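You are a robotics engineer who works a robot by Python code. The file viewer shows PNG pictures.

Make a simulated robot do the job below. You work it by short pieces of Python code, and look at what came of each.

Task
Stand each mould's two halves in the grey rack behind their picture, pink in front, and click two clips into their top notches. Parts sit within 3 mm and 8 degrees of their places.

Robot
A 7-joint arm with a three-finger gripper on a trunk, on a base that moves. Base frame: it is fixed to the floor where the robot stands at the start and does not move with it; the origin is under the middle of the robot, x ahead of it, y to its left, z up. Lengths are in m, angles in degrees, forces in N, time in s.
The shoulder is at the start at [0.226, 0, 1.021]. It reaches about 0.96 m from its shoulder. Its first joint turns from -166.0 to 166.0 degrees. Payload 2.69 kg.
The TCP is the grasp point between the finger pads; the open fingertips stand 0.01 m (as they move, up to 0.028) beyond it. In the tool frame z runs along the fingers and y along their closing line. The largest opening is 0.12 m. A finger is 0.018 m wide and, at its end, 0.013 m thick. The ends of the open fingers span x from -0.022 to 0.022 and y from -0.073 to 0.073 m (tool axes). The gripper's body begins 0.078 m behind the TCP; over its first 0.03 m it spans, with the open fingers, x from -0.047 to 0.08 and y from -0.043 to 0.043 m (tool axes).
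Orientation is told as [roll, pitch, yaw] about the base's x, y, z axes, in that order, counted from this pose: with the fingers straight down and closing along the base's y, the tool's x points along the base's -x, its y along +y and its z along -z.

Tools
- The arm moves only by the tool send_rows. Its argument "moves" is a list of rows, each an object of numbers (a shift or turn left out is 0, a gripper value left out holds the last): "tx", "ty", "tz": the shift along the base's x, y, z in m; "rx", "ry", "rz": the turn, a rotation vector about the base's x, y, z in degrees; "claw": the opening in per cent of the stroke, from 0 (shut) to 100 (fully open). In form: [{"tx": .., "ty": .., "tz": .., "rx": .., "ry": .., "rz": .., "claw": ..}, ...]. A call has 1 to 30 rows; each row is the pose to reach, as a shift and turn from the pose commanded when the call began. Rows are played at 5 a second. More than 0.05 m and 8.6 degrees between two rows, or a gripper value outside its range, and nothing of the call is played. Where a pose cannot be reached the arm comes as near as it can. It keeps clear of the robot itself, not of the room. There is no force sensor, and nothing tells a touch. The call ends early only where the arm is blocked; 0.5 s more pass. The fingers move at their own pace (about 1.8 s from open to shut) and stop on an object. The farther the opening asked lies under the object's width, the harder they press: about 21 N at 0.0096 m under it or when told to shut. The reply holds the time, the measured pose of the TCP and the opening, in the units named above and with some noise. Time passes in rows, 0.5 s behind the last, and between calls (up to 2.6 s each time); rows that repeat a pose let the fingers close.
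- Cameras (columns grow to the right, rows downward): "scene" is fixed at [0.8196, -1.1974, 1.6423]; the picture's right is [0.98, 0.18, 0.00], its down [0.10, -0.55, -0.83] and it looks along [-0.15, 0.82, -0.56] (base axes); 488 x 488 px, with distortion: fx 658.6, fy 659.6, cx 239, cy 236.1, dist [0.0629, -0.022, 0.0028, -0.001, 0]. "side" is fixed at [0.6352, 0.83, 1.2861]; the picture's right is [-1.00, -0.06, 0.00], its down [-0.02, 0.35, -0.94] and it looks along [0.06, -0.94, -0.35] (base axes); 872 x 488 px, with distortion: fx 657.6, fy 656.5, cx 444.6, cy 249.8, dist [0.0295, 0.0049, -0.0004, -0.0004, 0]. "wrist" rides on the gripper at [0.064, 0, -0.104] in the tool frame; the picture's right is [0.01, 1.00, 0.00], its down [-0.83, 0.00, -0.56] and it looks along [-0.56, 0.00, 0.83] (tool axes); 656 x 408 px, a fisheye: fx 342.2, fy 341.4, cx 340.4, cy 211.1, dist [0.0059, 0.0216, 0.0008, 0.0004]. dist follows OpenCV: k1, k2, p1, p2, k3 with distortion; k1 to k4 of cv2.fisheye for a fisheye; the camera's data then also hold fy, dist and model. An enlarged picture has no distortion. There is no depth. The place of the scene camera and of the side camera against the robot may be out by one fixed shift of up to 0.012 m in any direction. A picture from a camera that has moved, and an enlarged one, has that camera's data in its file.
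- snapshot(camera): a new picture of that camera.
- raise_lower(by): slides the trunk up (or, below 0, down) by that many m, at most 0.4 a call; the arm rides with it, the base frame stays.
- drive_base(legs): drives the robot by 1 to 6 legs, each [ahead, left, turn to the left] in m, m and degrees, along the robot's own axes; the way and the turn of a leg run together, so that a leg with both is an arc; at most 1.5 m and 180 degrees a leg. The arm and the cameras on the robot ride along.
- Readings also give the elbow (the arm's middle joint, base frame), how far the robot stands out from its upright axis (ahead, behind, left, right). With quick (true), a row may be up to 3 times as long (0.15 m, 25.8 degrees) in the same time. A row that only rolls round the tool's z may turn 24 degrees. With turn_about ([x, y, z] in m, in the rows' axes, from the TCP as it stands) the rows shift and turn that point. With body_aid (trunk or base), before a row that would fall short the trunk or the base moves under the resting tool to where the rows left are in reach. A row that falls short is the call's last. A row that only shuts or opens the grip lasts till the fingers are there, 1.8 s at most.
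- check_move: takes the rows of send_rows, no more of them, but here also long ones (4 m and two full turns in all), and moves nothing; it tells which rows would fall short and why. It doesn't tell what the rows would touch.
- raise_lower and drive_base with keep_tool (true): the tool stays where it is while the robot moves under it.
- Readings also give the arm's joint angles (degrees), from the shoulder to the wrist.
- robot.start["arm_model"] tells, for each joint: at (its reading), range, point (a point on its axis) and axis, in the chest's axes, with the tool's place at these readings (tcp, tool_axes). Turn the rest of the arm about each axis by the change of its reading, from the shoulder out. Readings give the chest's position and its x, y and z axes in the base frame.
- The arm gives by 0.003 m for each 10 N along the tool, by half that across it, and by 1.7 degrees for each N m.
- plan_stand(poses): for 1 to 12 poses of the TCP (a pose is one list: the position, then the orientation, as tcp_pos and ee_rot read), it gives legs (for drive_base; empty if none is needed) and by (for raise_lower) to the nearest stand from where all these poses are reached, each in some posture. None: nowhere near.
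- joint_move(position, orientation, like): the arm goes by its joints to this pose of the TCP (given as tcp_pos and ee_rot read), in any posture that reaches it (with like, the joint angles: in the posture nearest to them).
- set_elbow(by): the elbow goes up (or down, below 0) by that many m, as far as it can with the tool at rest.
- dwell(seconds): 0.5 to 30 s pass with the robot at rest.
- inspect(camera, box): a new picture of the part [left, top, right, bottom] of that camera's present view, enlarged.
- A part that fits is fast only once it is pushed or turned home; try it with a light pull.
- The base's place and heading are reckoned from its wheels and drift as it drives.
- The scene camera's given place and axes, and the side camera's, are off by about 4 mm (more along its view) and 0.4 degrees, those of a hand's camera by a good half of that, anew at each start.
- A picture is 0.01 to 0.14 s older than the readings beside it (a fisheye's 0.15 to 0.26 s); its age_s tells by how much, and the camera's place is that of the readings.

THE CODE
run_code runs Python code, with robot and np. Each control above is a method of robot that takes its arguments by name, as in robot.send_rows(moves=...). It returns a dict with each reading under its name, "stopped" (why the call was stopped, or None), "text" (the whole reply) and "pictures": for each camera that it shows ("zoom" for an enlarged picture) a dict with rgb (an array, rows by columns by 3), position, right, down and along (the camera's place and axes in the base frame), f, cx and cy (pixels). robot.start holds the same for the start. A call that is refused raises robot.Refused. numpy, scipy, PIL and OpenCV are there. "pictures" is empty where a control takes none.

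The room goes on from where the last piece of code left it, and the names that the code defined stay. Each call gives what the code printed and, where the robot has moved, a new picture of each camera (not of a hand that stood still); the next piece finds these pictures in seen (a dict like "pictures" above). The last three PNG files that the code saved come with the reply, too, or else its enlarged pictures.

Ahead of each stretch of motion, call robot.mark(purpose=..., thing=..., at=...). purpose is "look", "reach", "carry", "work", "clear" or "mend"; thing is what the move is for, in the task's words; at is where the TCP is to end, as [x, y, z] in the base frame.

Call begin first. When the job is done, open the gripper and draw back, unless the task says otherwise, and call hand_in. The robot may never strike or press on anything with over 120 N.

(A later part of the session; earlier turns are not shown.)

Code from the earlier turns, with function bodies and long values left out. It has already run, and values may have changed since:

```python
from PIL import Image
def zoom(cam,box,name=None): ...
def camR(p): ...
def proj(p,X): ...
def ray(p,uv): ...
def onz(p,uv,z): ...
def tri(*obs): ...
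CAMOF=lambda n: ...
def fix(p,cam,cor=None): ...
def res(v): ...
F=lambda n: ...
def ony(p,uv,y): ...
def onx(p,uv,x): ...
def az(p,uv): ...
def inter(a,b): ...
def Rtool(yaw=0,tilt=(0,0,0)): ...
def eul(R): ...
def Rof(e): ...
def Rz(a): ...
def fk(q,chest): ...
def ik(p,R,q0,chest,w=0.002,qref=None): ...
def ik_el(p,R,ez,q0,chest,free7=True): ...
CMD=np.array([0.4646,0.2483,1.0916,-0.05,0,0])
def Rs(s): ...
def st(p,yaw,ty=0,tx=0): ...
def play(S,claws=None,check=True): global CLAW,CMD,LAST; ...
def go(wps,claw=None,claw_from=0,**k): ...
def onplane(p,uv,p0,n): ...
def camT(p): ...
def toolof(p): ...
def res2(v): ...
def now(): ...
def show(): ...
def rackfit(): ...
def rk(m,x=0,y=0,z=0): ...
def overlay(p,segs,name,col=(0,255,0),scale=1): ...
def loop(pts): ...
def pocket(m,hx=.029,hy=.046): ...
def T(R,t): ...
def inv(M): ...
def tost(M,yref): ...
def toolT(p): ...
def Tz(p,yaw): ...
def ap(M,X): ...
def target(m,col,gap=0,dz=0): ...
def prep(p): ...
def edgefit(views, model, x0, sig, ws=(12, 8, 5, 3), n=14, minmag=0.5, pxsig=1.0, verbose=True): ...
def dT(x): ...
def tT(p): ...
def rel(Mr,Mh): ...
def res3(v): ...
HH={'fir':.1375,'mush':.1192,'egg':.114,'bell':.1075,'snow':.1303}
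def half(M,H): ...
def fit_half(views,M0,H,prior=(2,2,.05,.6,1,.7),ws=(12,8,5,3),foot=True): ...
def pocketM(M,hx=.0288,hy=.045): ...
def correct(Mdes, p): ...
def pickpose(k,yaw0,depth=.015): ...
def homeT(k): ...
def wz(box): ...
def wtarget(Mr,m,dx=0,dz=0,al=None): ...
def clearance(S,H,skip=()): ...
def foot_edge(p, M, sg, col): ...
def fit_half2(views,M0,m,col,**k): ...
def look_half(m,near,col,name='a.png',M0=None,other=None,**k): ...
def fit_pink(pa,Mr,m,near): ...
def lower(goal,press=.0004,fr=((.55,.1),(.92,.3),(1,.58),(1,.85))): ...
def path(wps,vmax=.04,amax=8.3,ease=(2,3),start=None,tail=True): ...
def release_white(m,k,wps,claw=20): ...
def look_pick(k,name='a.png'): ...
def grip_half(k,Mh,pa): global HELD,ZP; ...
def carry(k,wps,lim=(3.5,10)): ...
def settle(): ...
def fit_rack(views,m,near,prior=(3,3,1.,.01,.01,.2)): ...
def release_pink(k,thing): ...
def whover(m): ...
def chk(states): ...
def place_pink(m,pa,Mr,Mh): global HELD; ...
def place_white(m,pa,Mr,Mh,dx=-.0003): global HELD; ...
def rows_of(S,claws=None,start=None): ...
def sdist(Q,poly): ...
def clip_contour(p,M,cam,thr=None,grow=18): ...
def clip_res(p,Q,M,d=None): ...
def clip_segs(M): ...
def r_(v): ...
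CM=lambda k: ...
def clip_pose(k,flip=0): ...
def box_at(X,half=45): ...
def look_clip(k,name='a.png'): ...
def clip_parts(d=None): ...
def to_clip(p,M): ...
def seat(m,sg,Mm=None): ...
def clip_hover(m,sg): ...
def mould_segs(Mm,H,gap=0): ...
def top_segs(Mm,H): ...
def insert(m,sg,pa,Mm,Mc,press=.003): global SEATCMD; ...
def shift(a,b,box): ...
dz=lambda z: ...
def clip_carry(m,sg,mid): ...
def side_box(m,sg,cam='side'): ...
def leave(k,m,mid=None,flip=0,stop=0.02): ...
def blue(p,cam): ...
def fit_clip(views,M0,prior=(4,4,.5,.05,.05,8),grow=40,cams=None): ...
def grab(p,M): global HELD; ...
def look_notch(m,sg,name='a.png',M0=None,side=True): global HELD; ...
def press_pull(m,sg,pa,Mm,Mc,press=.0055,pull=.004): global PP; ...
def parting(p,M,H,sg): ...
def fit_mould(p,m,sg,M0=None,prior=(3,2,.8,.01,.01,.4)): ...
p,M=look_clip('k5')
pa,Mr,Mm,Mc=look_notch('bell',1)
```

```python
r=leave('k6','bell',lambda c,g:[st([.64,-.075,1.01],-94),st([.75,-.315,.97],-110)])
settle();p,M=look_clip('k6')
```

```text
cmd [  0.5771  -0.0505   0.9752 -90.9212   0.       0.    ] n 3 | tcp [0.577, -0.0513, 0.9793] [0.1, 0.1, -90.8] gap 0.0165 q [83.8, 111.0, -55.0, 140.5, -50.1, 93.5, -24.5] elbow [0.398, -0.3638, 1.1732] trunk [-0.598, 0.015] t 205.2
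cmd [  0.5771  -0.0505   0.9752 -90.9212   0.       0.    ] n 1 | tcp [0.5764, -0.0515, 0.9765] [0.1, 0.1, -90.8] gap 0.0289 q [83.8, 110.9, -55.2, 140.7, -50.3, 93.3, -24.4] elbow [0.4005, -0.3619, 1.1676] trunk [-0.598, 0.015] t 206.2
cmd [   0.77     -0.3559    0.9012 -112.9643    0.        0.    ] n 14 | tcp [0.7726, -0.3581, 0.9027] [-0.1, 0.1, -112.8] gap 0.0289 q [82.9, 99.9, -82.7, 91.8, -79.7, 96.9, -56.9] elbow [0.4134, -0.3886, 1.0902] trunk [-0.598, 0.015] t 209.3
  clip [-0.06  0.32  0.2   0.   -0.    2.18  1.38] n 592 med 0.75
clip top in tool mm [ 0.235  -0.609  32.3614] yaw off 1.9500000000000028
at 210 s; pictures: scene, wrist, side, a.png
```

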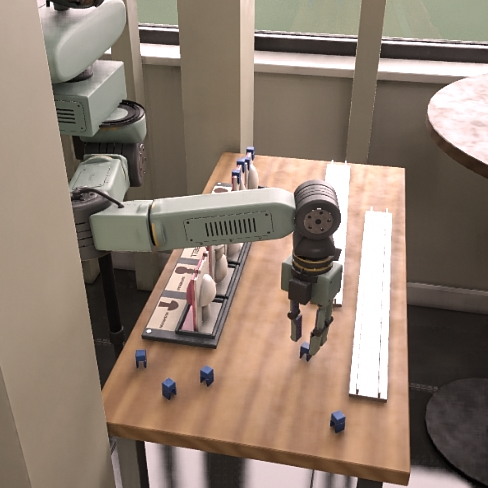

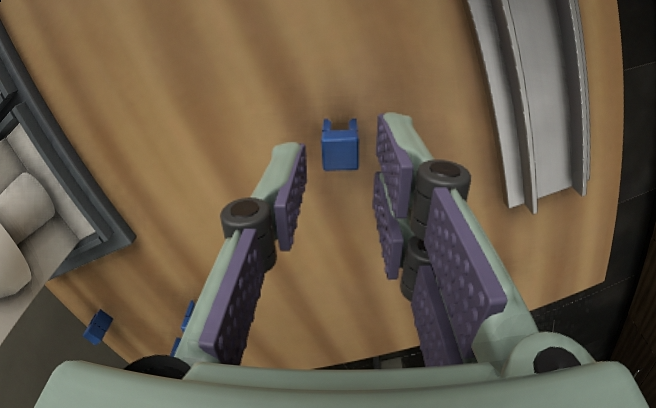

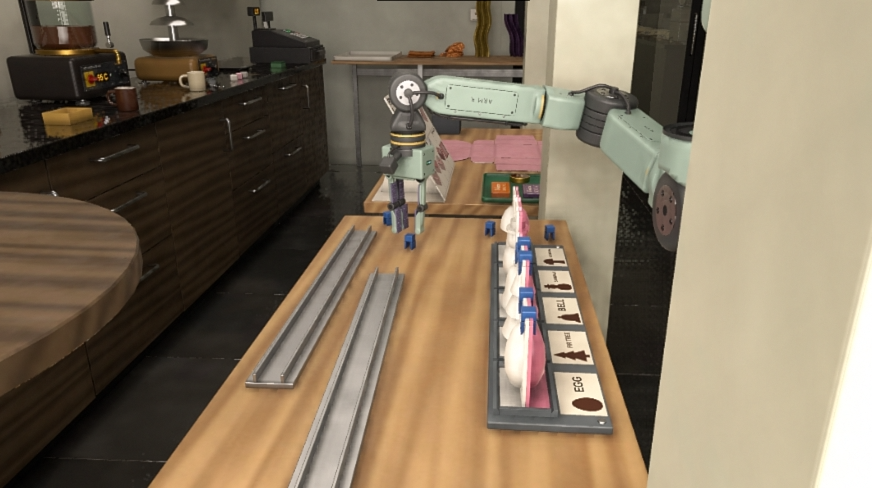

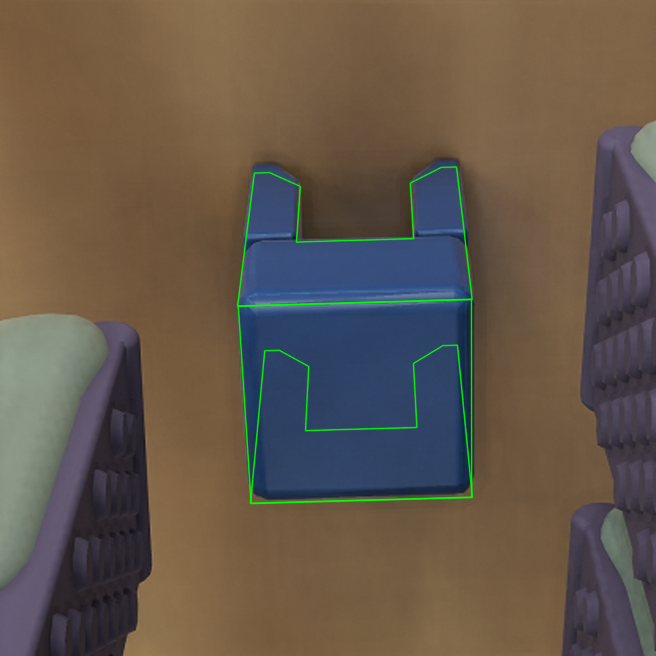

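```python
grab(p,M@Tz([0,.0003,0],0))
clip_carry('bell',-1,lambda c,g:[st([.725,-.25,g[2]-.025],-104),st([.63,g[1]-.012,g[2]+.012],-93)])
pa,Mr,Mm,Mc=look_notch('bell',-1)
```

```text
cmd [   0.7696   -0.3551    0.8812 -111.0143    0.        0.    ] n 2 | tcp [0.7701, -0.3555, 0.8823] [-0.1, -0.1, -111.0] gap 0.0289 q [83.1, 98.4, -84.1, 93.0, -81.3, 95.5, -58.3] elbow [0.411, -0.3877, 1.0781] trunk [-0.598, 0.015] t 210.4
cmd [   0.7696   -0.3551    0.8812 -111.0143    0.        0.    ] n 1 | tcp [0.7702, -0.3556, 0.8821] [-0.1, -0.2, -111.0] gap 0.0164 q [83.1, 98.4, -84.1, 93.0, -81.3, 95.5, -58.3] elbow [0.411, -0.3877, 1.0781] trunk [-0.598, 0.015] t 211.2
cmd [  0.576   -0.1013   1.0021 -90.8512   0.       0.    ] n 13 | tcp [0.574, -0.1035, 1.0035] [0.0, 0.2, -91.0] gap 0.0164 q [92.1, 108.6, -52.0, 136.8, -49.2, 99.5, -34.3] elbow [0.352, -0.3738, 1.1563] trunk [-0.598, 0.015] t 214.1
  fit n 126 inl 126 med 0.04
  rack [ 0.56  1.43 -0.31  0.   -0.    0.  ]
  fit n 64 inl 62 med 0.51
  mould -0.63 6 [-0.14 -1.11  0.05 -0.   -0.    0.04]
  clip [-0.14 -0.49  0.12  0.28 -0.05 -0.04  1.82] n 413 med 0.77
mould in pocket [-0.78 -1.11  0.05 -0.   -0.    0.04] | clip from seat [-0.74 -0.82 24.43  0.5  -0.06 -0.14] | held [-0.4884 -0.5435 12.1761]
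at 215 s; pictures: scene, wrist, side, a.png
```

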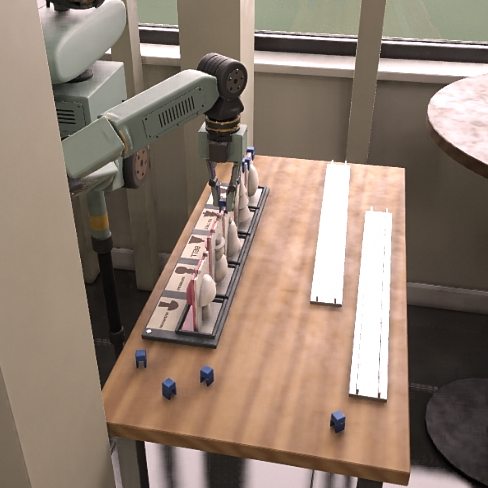

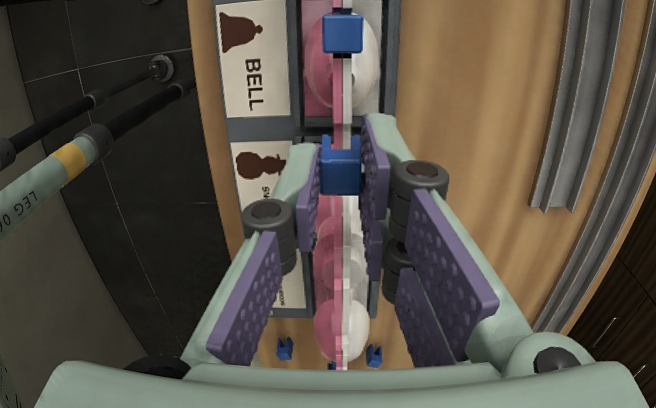

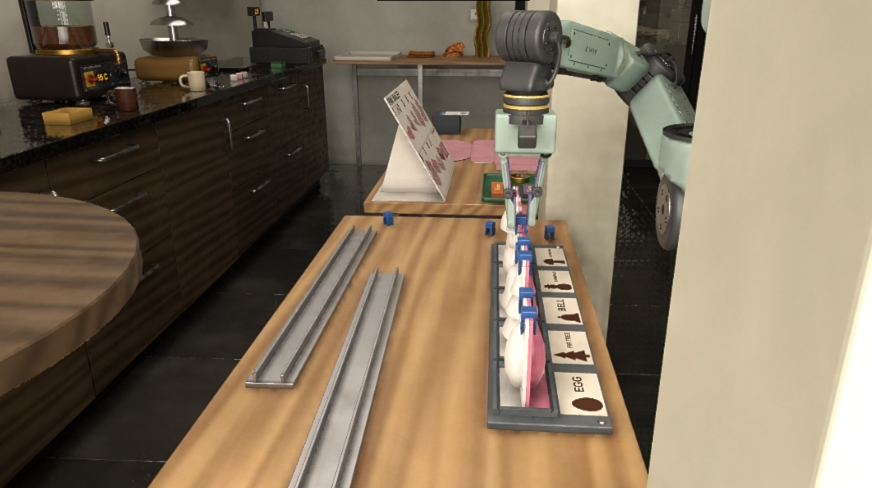

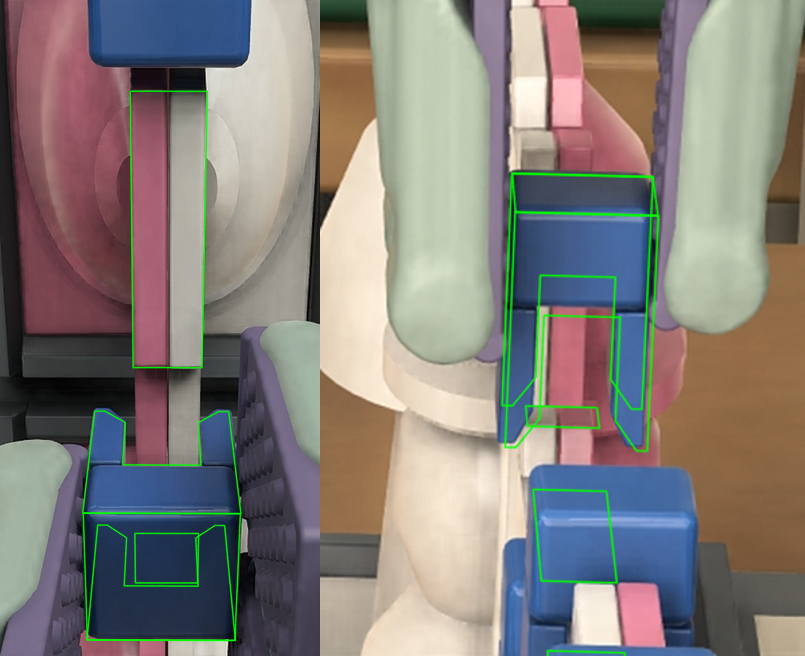

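```python
press_pull('bell',-1,pa,Mm,Mc@Tz([0,.0001,.0003],0))
```

```text
d [ 0.0008  0.0007 -0.0245  0.14    0.      0.    ]
cmd [  0.5768  -0.1006   0.972  -90.7112   0.       0.    ] n 9 | tcp [0.5766, -0.1003, 0.9787] [0.1, -0.1, -90.8] gap 0.0164 q [91.7, 107.3, -55.4, 139.7, -52.5, 97.2, -33.3] elbow [0.3554, -0.3781, 1.1475] trunk [-0.598, 0.015] t 216.8
cmd [  0.5768  -0.1006   0.9815 -90.7112   0.       0.    ] n 4 | tcp [0.5761, -0.1011, 0.9839] [0.1, 0.1, -90.5] gap 0.0164 q [91.6, 107.4, -54.6, 139.1, -51.9, 97.7, -33.7] elbow [0.3583, -0.3753, 1.1472] trunk [-0.598, 0.015] t 217.7
at 218 s; pictures: scene, wrist, side, b.png
```

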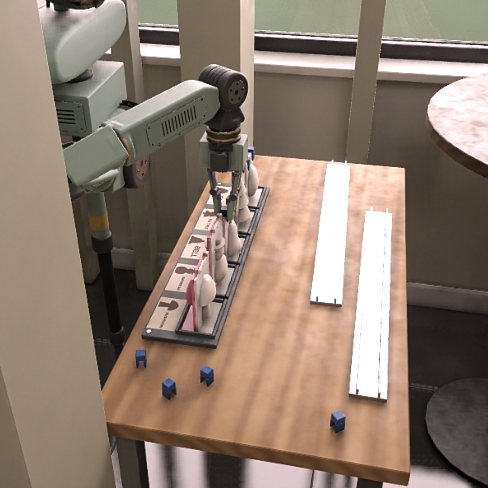

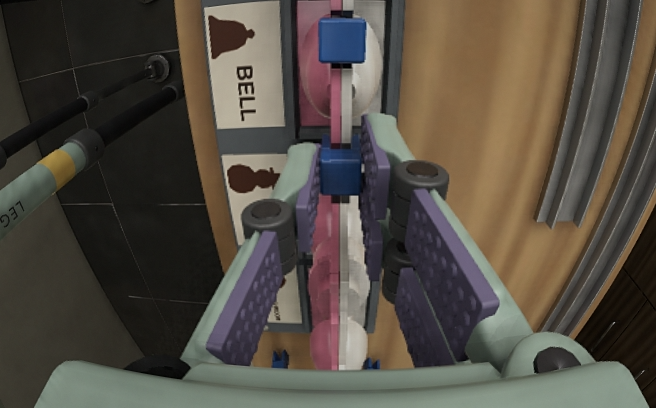

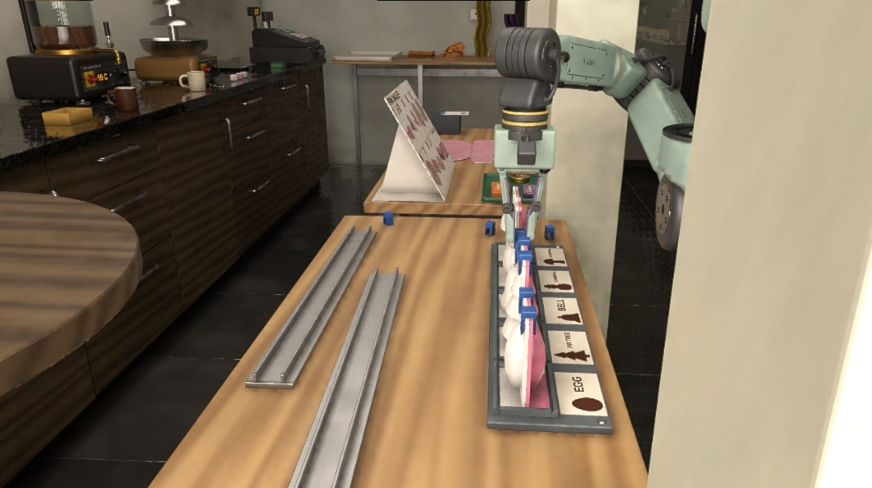

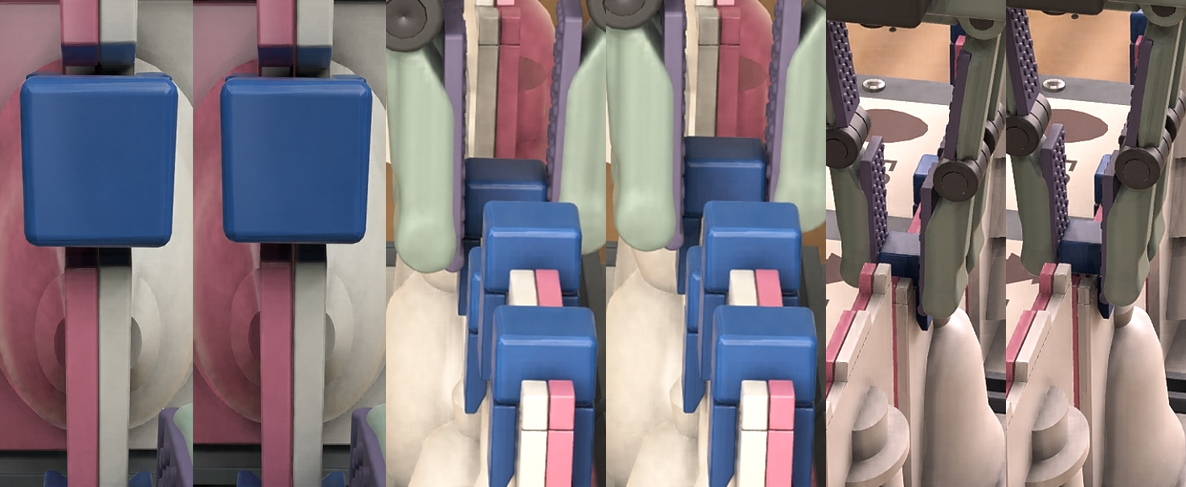

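```python
pr,pl,qa,qb,ca,c2=PP
Image.fromarray(np.hstack([ca['rgb'][150:420,120:380],c2['rgb'][150:420,120:380]])).resize((1040,540),Image.BICUBIC).save('a.png')
pa,Mr,Mm2,Mc2=look_notch('bell',-1,name='b.png')
```

```text
fit n 126 inl 126 med 0.01
  rack [-0.19  0.17  0.04  0.    0.   -0.01]
  fit n 64 inl 61 med 0.47
  mould -0.15 5 [-0.14  0.37  0.54 -0.    0.    0.06]
  clip [-0.15 -0.52  0.11  0.13 -0.04  0.    1.86] n 409 med 0.75
mould in pocket [-0.32  0.37  0.54 -0.    0.    0.06] | clip from seat [-0.04  0.17  2.88  0.2  -0.1   0.29] | held [-0.5184 -0.5475 12.1904]
at 218 s; pictures: a.png, b.png
```

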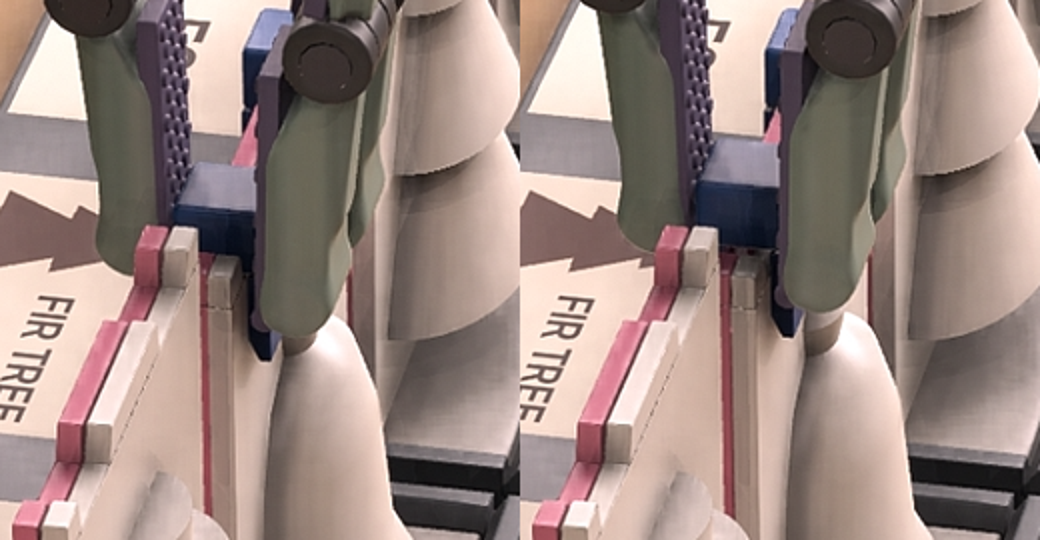

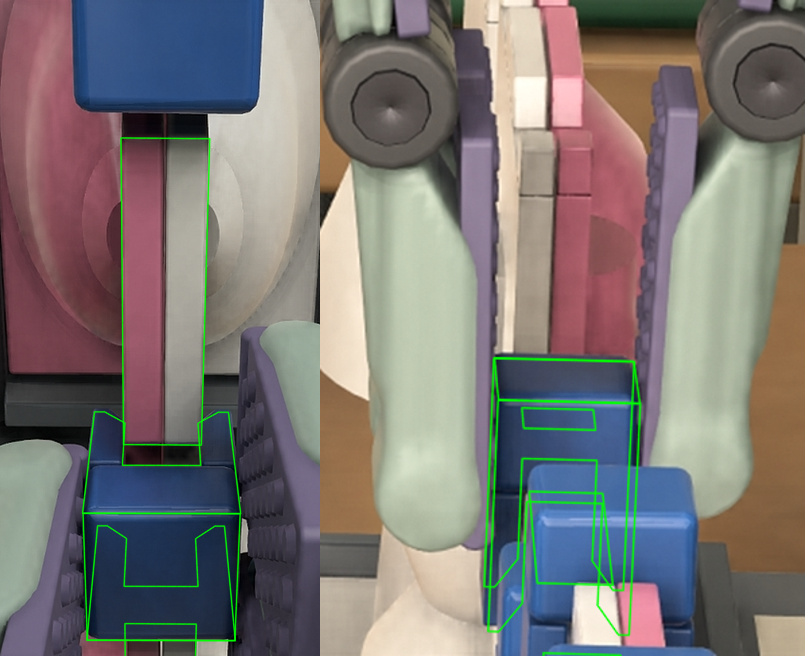

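```python
robot.mark(purpose='work',thing='clip',at=[float(x) for x in SEATCMD[:3]+[0,0,.024]])
r=play([dz(.009),dz(.016),dz(.022),dz(.024)]);settle()
pa,Mr,Mm,Mc=look_notch('bell',-1)
```

```text
cmd [  0.5768  -0.1006   1.0015 -90.7112   0.       0.    ] n 4 | tcp [0.5777, -0.1014, 1.0045] [0.1, 0.1, -90.5] gap 0.0164 q [91.2, 108.5, -52.1, 136.6, -49.4, 99.6, -34.0] elbow [0.3537, -0.3732, 1.1525] trunk [-0.598, 0.015] t 219.3
  fit n 126 inl 126 med 0.24
  rack [-0.66 -0.11 -0.36  0.   -0.    0.03]
  fit n 64 inl 61 med 0.39
  mould -0.28 6 [-0.01  0.38  0.29 -0.    0.    0.05]
  clip [-0.15 -0.51  0.12  0.3  -0.02 -0.    1.91] n 414 med 0.76
mould in pocket [-0.31  0.38  0.29 -0.    0.    0.05] | clip from seat [ 0.81  0.36 23.77  0.34 -0.06  0.34] | held [-0.512  -0.5486 12.1763]
at 220 s; pictures: scene, wrist, side, a.png
```

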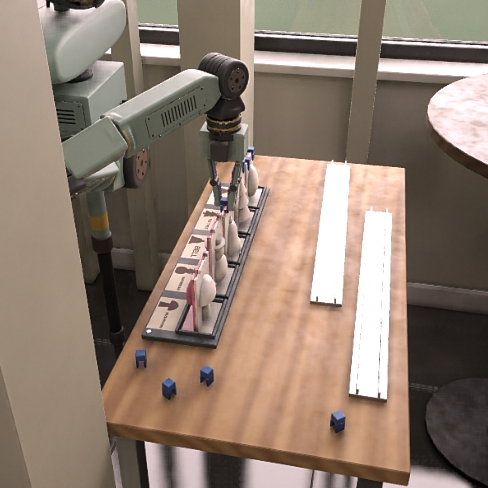

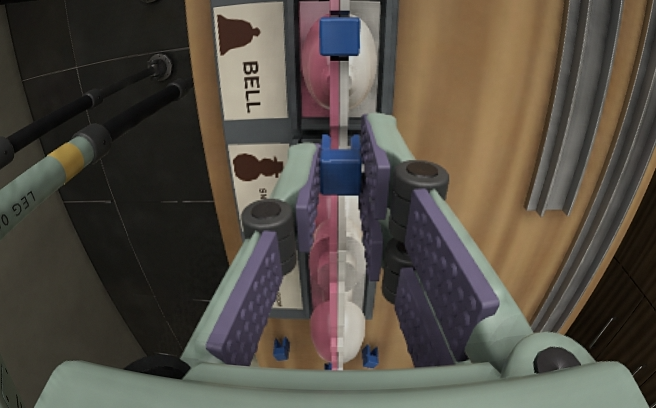

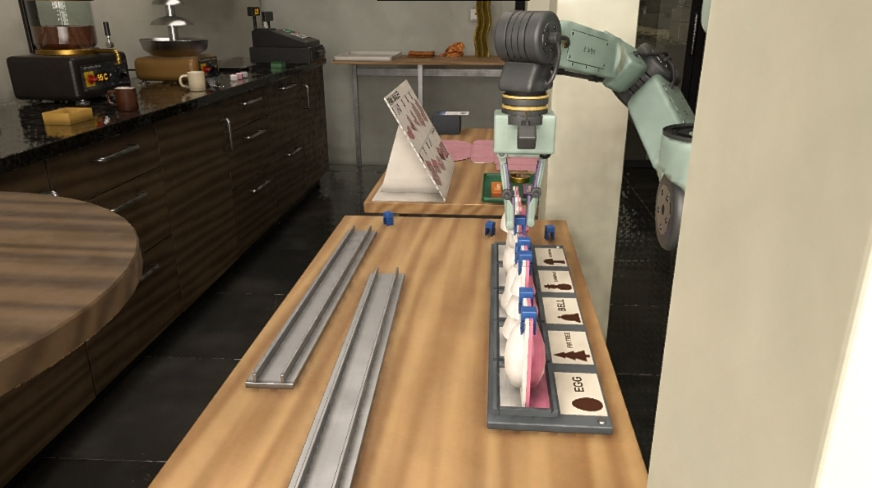

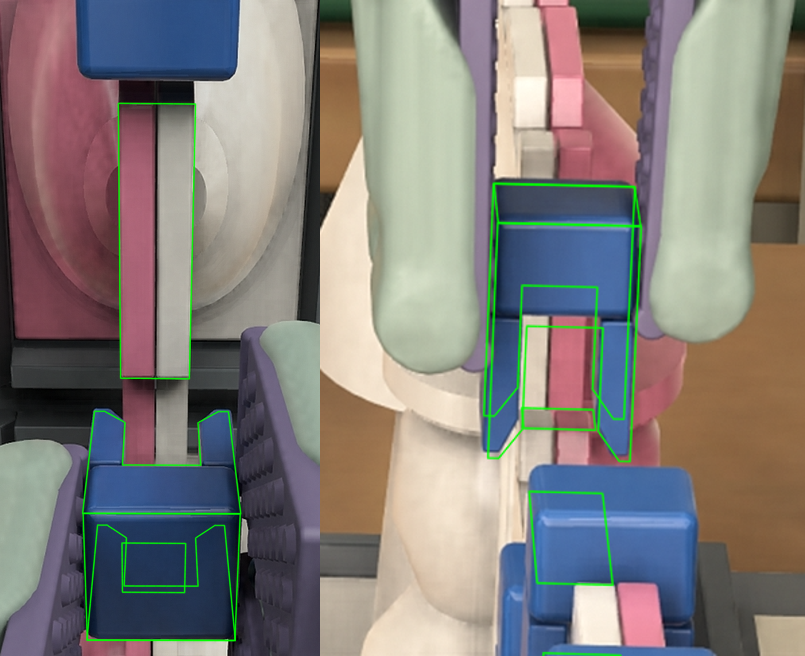

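```python
press_pull('bell',-1,pa,Mm,Mc@Tz([0,0,.0004],0),press=.0075)
```

```text
d [-0.0008 -0.0003 -0.024  -0.34    0.      0.    ]
cmd [  0.576   -0.101    0.9701 -91.0512   0.       0.    ] n 9 | tcp [0.5761, -0.1021, 0.9774] [0.2, 0.1, -90.9] gap 0.0164 q [92.2, 107.3, -55.4, 139.8, -52.5, 96.9, -33.5] elbow [0.3499, -0.3769, 1.146] trunk [-0.598, 0.015] t 221.8
cmd [  0.576   -0.101    0.9816 -91.0512   0.       0.    ] n 4 | tcp [0.5752, -0.0995, 0.9837] [0.1, -0.1, -91.0] gap 0.0164 q [91.8, 107.8, -54.5, 139.3, -51.6, 97.4, -33.2] elbow [0.3547, -0.378, 1.1467] trunk [-0.598, 0.015] t 222.7
at 223 s; pictures: scene, wrist, side, b.png
```

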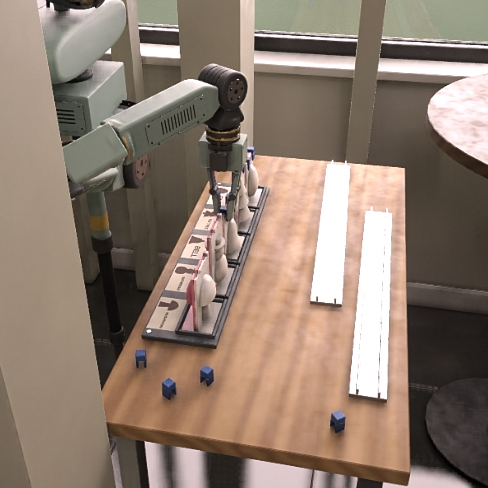

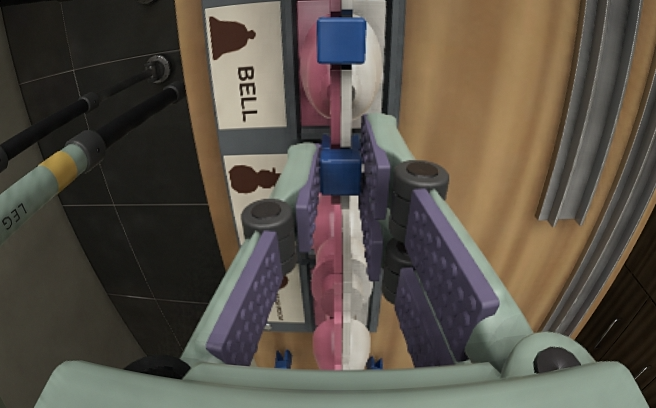

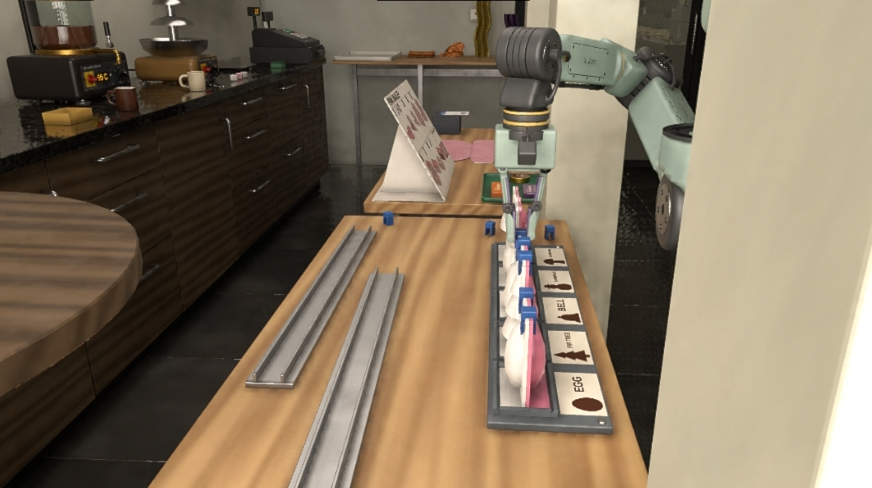

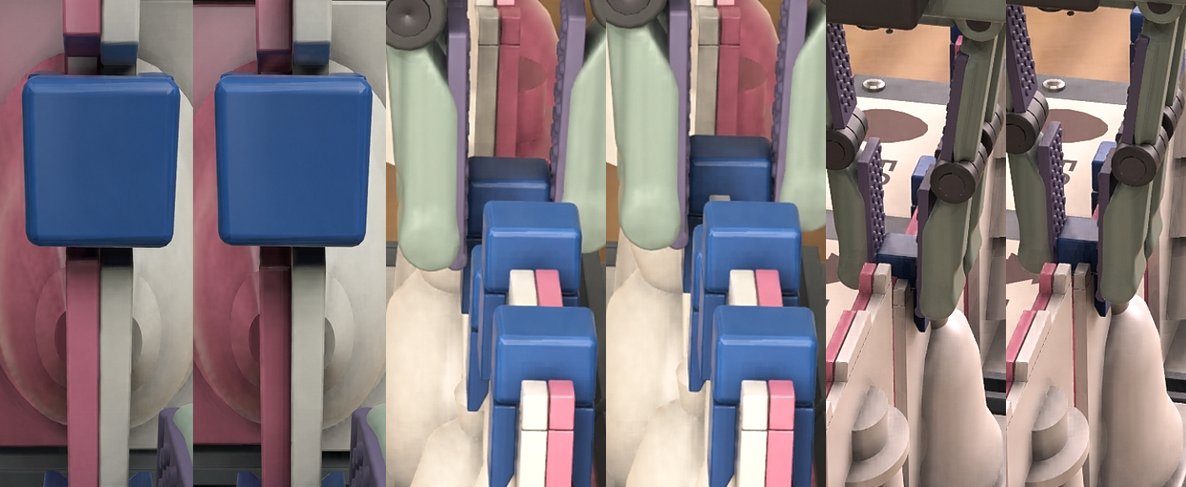

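```python
r=leave('k7','bell',lambda c,g:[st([.645,-.12,1.01],-96),st([.81,-.455,.97],-138)])
settle();p,M=look_clip('k7')
```

```text
cmd [  0.576   -0.101    0.9756 -91.0512   0.       0.    ] n 3 | tcp [0.576, -0.1011, 0.9781] [0.1, 0.0, -91.1] gap 0.0164 q [91.9, 107.4, -55.2, 139.8, -52.3, 97.0, -33.2] elbow [0.3552, -0.3783, 1.1479] trunk [-0.598, 0.015] t 224.0
cmd [  0.576   -0.101    0.9756 -91.0512   0.       0.    ] n 1 | tcp [0.5766, -0.1016, 0.977] [0.1, 0.0, -91.1] gap 0.0289 q [91.9, 107.3, -55.4, 139.9, -52.4, 96.9, -33.2] elbow [0.353, -0.378, 1.1448] trunk [-0.598, 0.015] t 224.8
cmd [   0.8322   -0.4983    0.9012 -142.7466    0.        0.    ] n 17 | tcp [0.8329, -0.499, 0.9028] [0.0, 0.2, -142.5] gap 0.0289 q [66.9, 100.9, -90.4, 47.3, -81.5, 97.0, -56.4] elbow [0.5091, -0.3489, 1.0902] trunk [-0.598, 0.015] t 228.5
  clip [-0.23  1.1   0.15  0.   -0.    1.47  0.69] n 591 med 0.73
clip top in tool mm [ 0.9354 -0.6503 32.6222] yaw off 1.3900000000000006
at 229 s; pictures: scene, wrist, side, a.png
```

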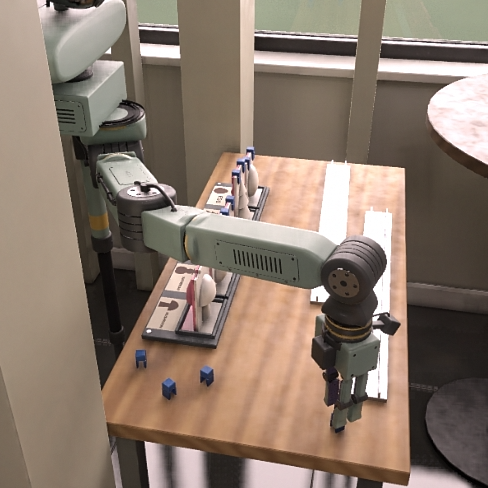

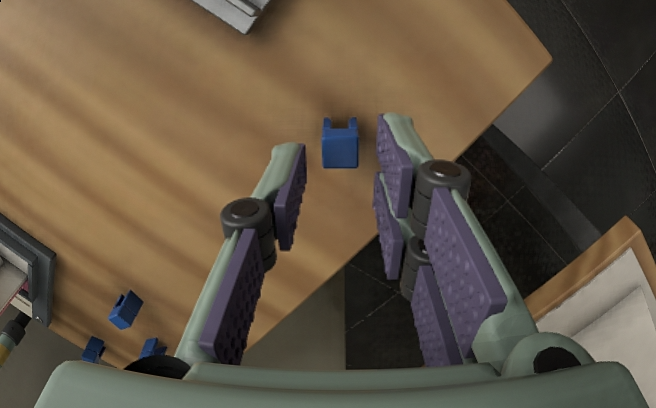

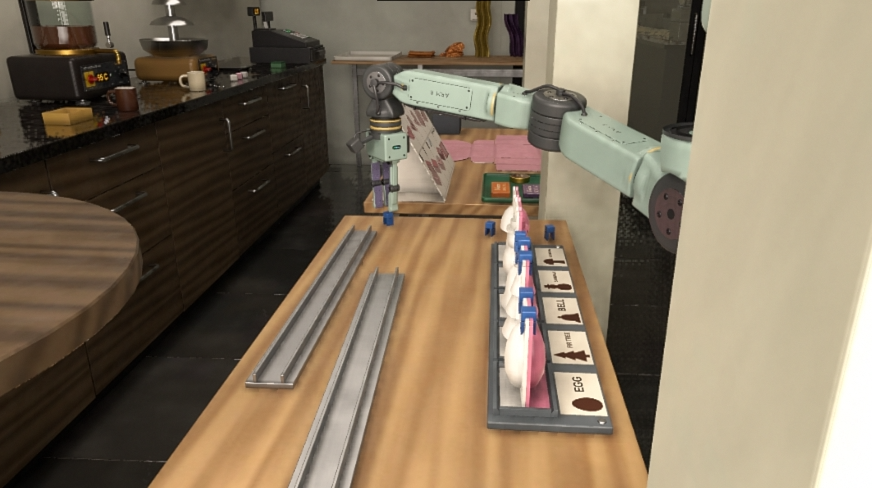

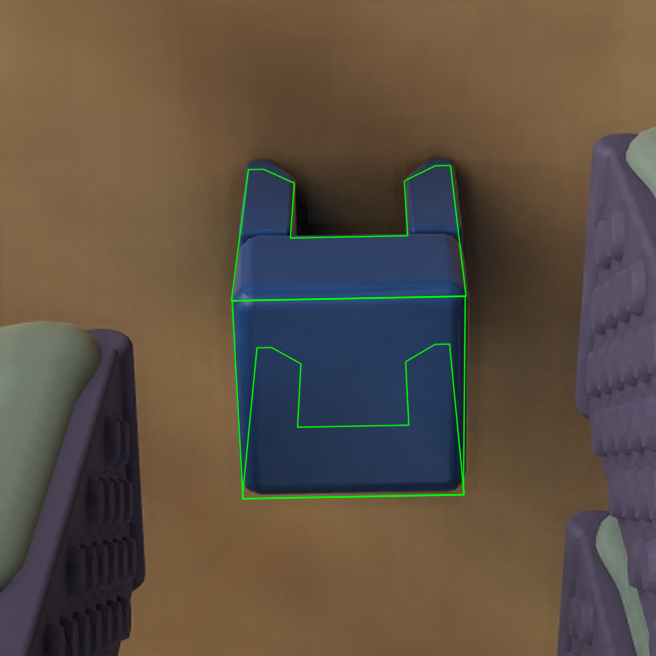

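```python
grab(p,M@Tz([0,.0003,0],0))
clip_carry('snow',1,lambda c,g:[st([.76,-.38,g[2]-.035],-125),st([.625,g[1]-.03,g[2]+.012],-96)])
pa,Mr,Mm,Mc=look_notch('snow',1)
```

```text
cmd [   0.8328   -0.4969    0.8812 -141.3566    0.        0.    ] n 2 | tcp [0.833, -0.4973, 0.8817] [0.0, 0.1, -141.6] gap 0.0289 q [67.8, 99.3, -91.0, 49.8, -82.1, 95.2, -56.1] elbow [0.5025, -0.3569, 1.0797] trunk [-0.598, 0.015] t 229.8
cmd [   0.8328   -0.4969    0.8812 -141.3566    0.        0.    ] n 1 | tcp [0.8331, -0.4974, 0.8815] [0.0, 0.1, -141.6] gap 0.0162 q [67.8, 99.3, -91.0, 49.8, -82.1, 95.2, -56.1] elbow [0.5032, -0.3556, 1.0792] trunk [-0.598, 0.015] t 230.6
cmd [  0.5751  -0.1611   1.0249 -90.8512   0.       0.    ] n 16 | tcp [0.5725, -0.1604, 1.0248] [-0.1, -0.1, -90.7] gap 0.0162 q [100.2, 107.9, -51.6, 131.9, -50.0, 103.7, -46.3] elbow [0.303, -0.3764, 1.153] trunk [-0.598, 0.015] t 234.2
  fit n 221 inl 221 med 0.25
  rack [ 1.21 -0.78  0.33  0.    0.    0.04]
  fit n 95 inl 75 med 0.62
  mould -0.05 7 [-0.16 -0.34  1.07 -0.    0.   -0.1 ]
  clip [-0.13 -0.84  0.11  0.07 -0.06 -0.02  1.74] n 369 med 0.81
mould in pocket [-0.25 -0.35  1.07 -0.    0.   -0.1 ] | clip from seat [-2.38  0.94 22.45  0.07  0.02  0.22] | held [-0.8386 -0.5349 12.1901]
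at 235 s; pictures: scene, wrist, side, a.png
```

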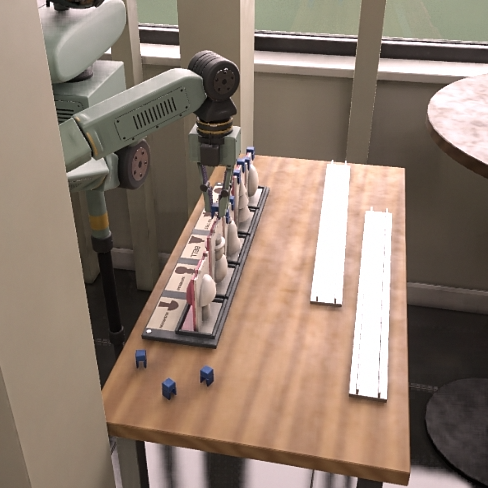

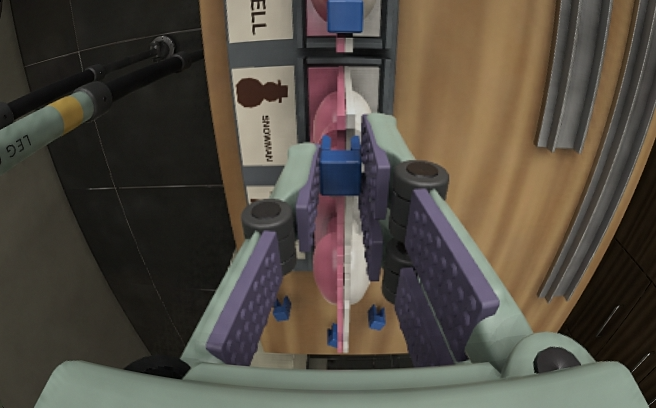

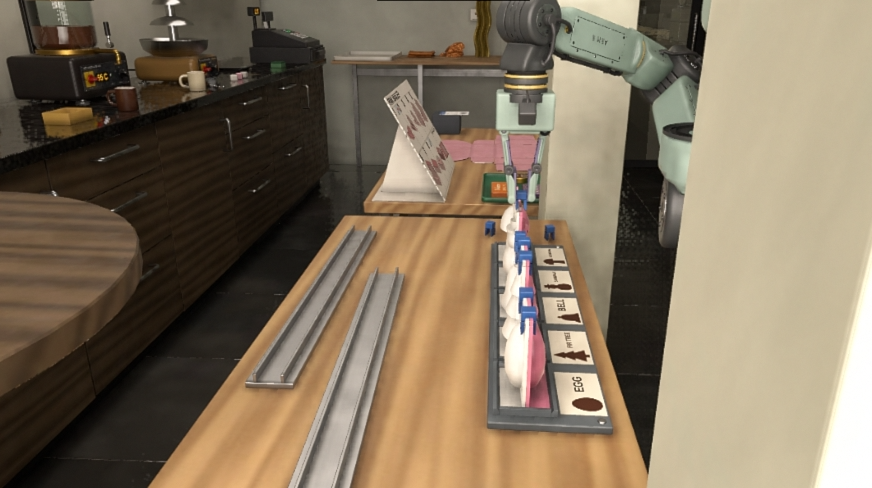

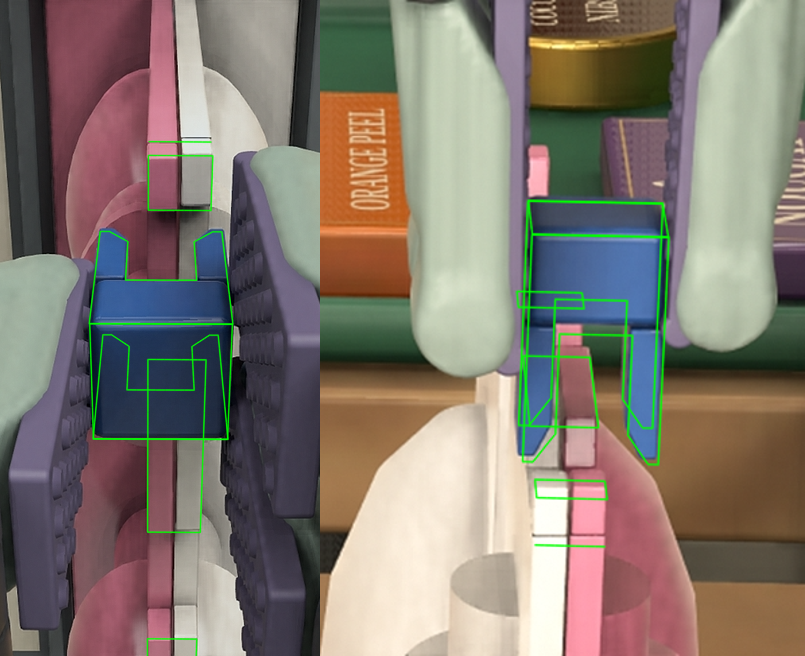

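```python
press_pull('snow',1,pa,Mm@Tz([0,.0004,0],0),Mc@Tz([0,-.0002,-.0004],0),press=.007)
```

```text
d [ 0.0024 -0.0004 -0.0219 -0.22    0.      0.    ]
cmd [  0.5775  -0.1615   0.996  -91.0712   0.       0.    ] n 9 | tcp [0.5761, -0.1627, 1.0027] [-0.2, -0.1, -90.7] gap 0.0162 q [100.4, 106.9, -55.0, 133.8, -52.8, 101.4, -46.6] elbow [0.3024, -0.3777, 1.1435] trunk [-0.598, 0.015] t 236.6
cmd [  0.5775  -0.1615   1.007  -91.0712   0.       0.    ] n 4 | tcp [0.5794, -0.1628, 1.0094] [-0.1, -0.1, -90.7] gap 0.0162 q [100.1, 107.5, -54.0, 132.8, -52.0, 102.0, -46.6] elbow [0.3054, -0.3788, 1.1488] trunk [-0.598, 0.015] t 237.5
at 238 s; pictures: scene, wrist, side, b.png
```

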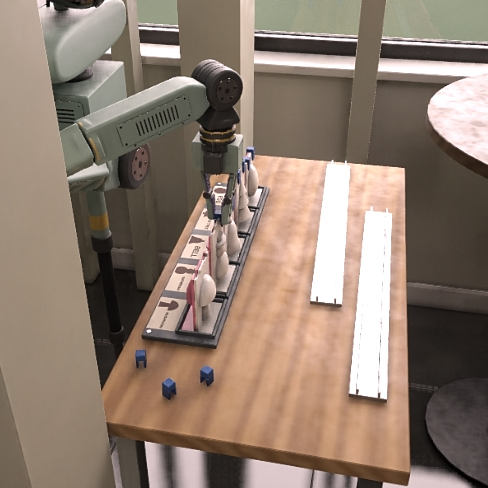

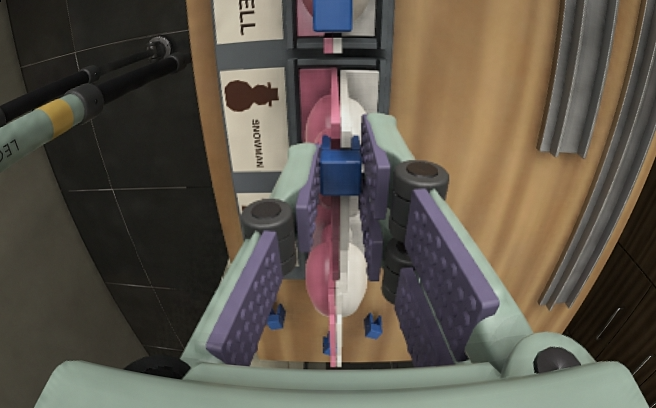

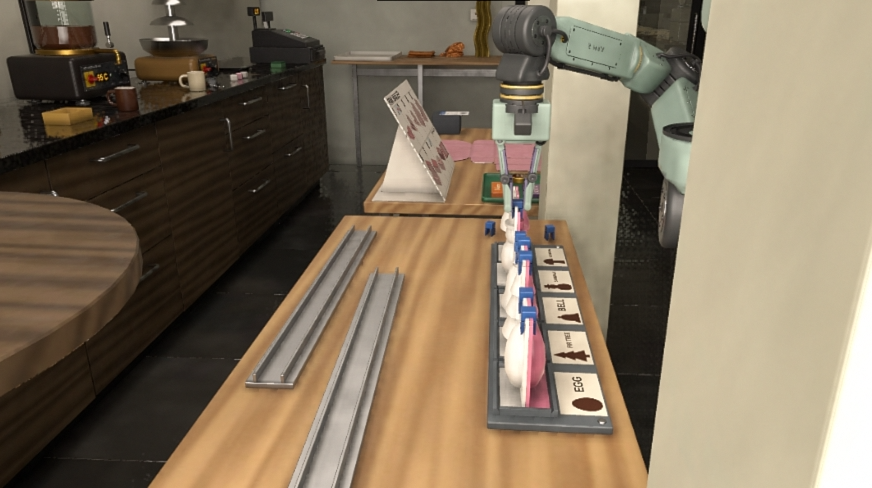

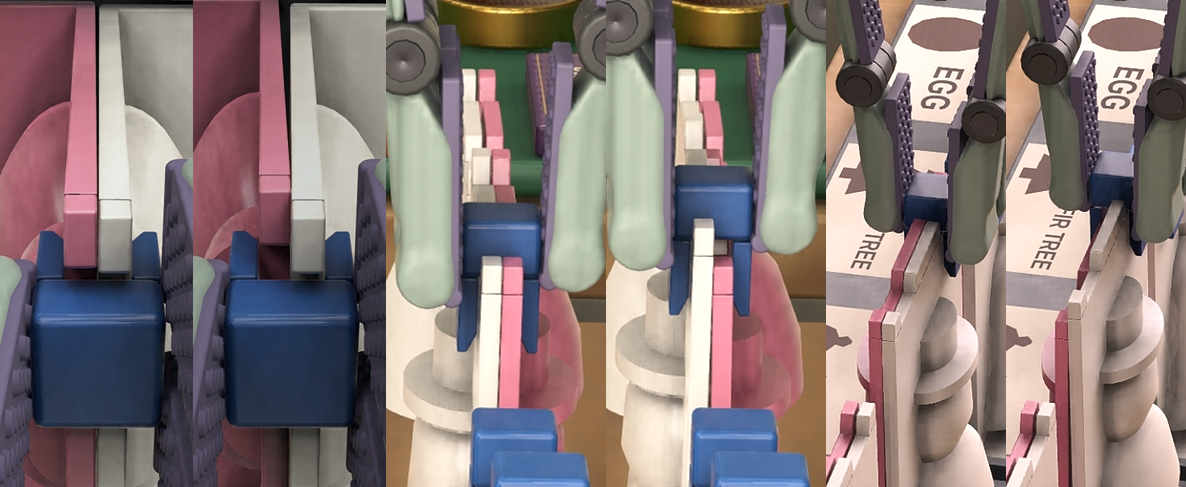

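```python
SEATCMD=SEATCMD+[-.0008,0,-.0025,0,0,0]
robot.mark(purpose='work',thing='clip',at=[float(x) for x in SEATCMD[:3]])
play([dz(.004),dz(.001),dz(-.001),dz(-.002),dz(-.002)])
sb=side_box('snow',1);q=zoom('side',sb);c3=zoom('scene',[180,205,260,300]);w=wz([290,50,390,215])
Image.fromarray(np.hstack([PP[2]['rgb'][:,326:546],q['rgb'][:,326:546],c3['rgb'][:487,100:400],w['rgb'][:487,150:500]])).save('b.png')
```

```text
cmd [  0.5767  -0.1615   0.9985 -91.0712   0.       0.    ] n 5 | tcp [0.5785, -0.1627, 1.0022] [-0.3, 0.0, -90.7] gap 0.0162 q [100.1, 106.9, -55.0, 133.7, -52.8, 101.6, -46.4] elbow [0.3022, -0.3801, 1.1462] trunk [-0.598, 0.015] t 239.1
at 239 s; pictures: scene, wrist, side, b.png
```

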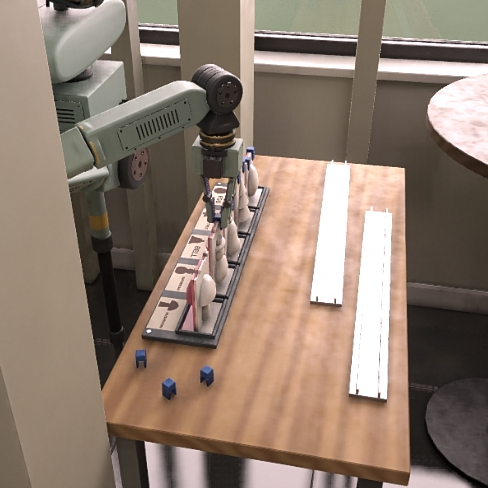

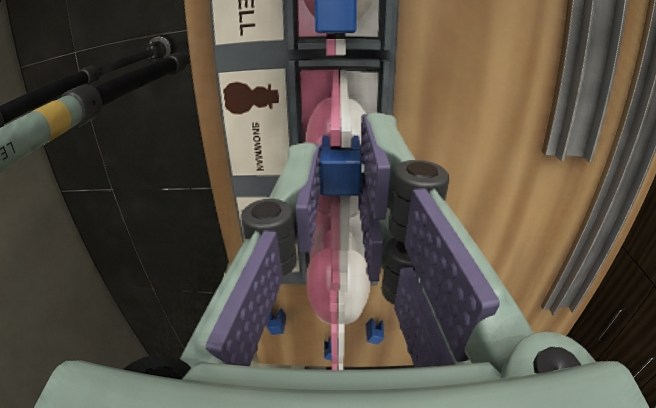

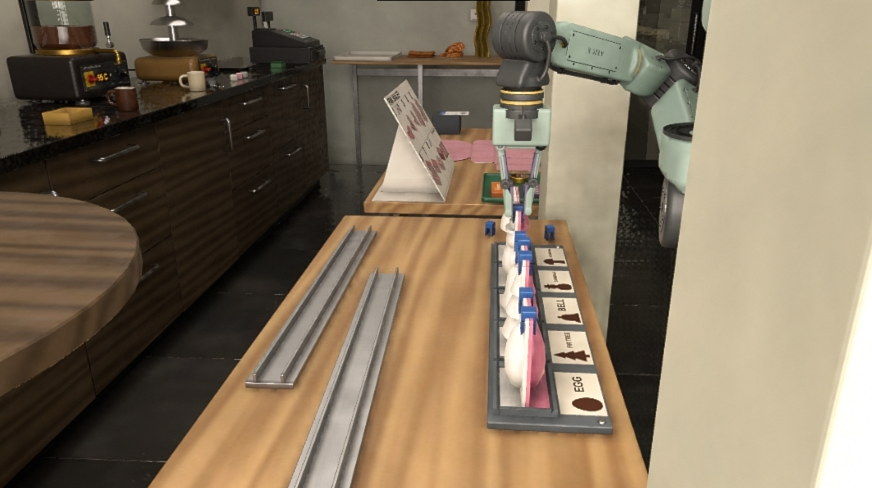

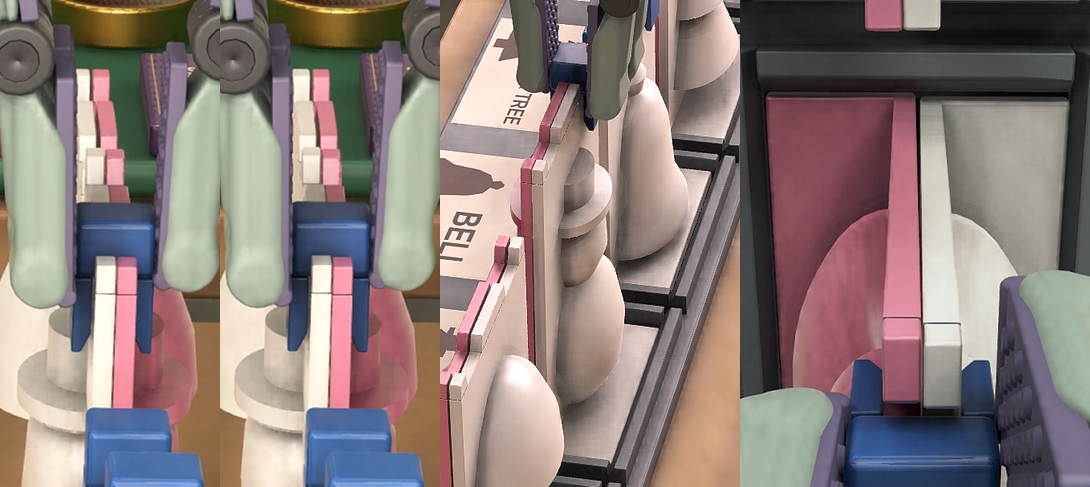

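```python
def leave(k,m,mid=None,flip=0,stop=0.02,down=True):
    if down:
        robot.mark(purpose='work',thing='clip',at=[float(x) for x in SEATCMD[:3]])
        play([dz(.0015),dz(-.001),dz(-.003)])
    robot.mark(purpose='clear',thing='clip',at=[float(x) for x in SEATCMD[:3]+[0,0,.025]])
    play([CMD],[24]);c=CMD.copy()
    if k is None: return
    g=clip_pose(k,flip)
    robot.mark(purpose='reach',thing='clip',at=[float(x) for x in g[:3]])
    wps=[c+[0,0,.026,0,0,0]]+mid(c,g)+[g+[0,0,.055,0,0,0]]+([g+[0,0,stop,0,0,0]] if stop<.05 else [])
    return go(wps,ease=(1,2))
HH['snow']=.131
r=leave('k8','snow',lambda c,g:[st([.615,-.21,1.035],-96),st([.63,-.405,.995],-113)],down=False)
settle();p,M=look_clip('k8')
```

```text
cmd [  0.5767  -0.1615   0.9985 -91.0712   0.       0.    ] n 1 | tcp [0.5783, -0.1642, 1.0007] [0.2, 0.1, -91.2] gap 0.0288 q [100.5, 106.7, -54.9, 133.9, -53.1, 101.3, -46.1] elbow [0.3026, -0.3792, 1.1456] trunk [-0.598, 0.015] t 240.1
cmd [   0.6161   -0.4428    0.9012 -117.1411    0.        0.    ] n 13 | tcp [0.6187, -0.4446, 0.9036] [0.2, -0.2, -117.2] gap 0.0288 q [107.1, 99.0, -80.0, 102.3, -79.2, 97.6, -65.9] elbow [0.2662, -0.3875, 1.0829] trunk [-0.598, 0.015] t 243.1
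  clip [-1.42 -0.39  0.2   0.   -0.    2.22  1.33] n 590 med 0.73
clip top in tool mm [-0.069  -1.7538 32.6773] yaw off 2.3700000000000045
at 244 s; pictures: scene, wrist, side, a.png
```

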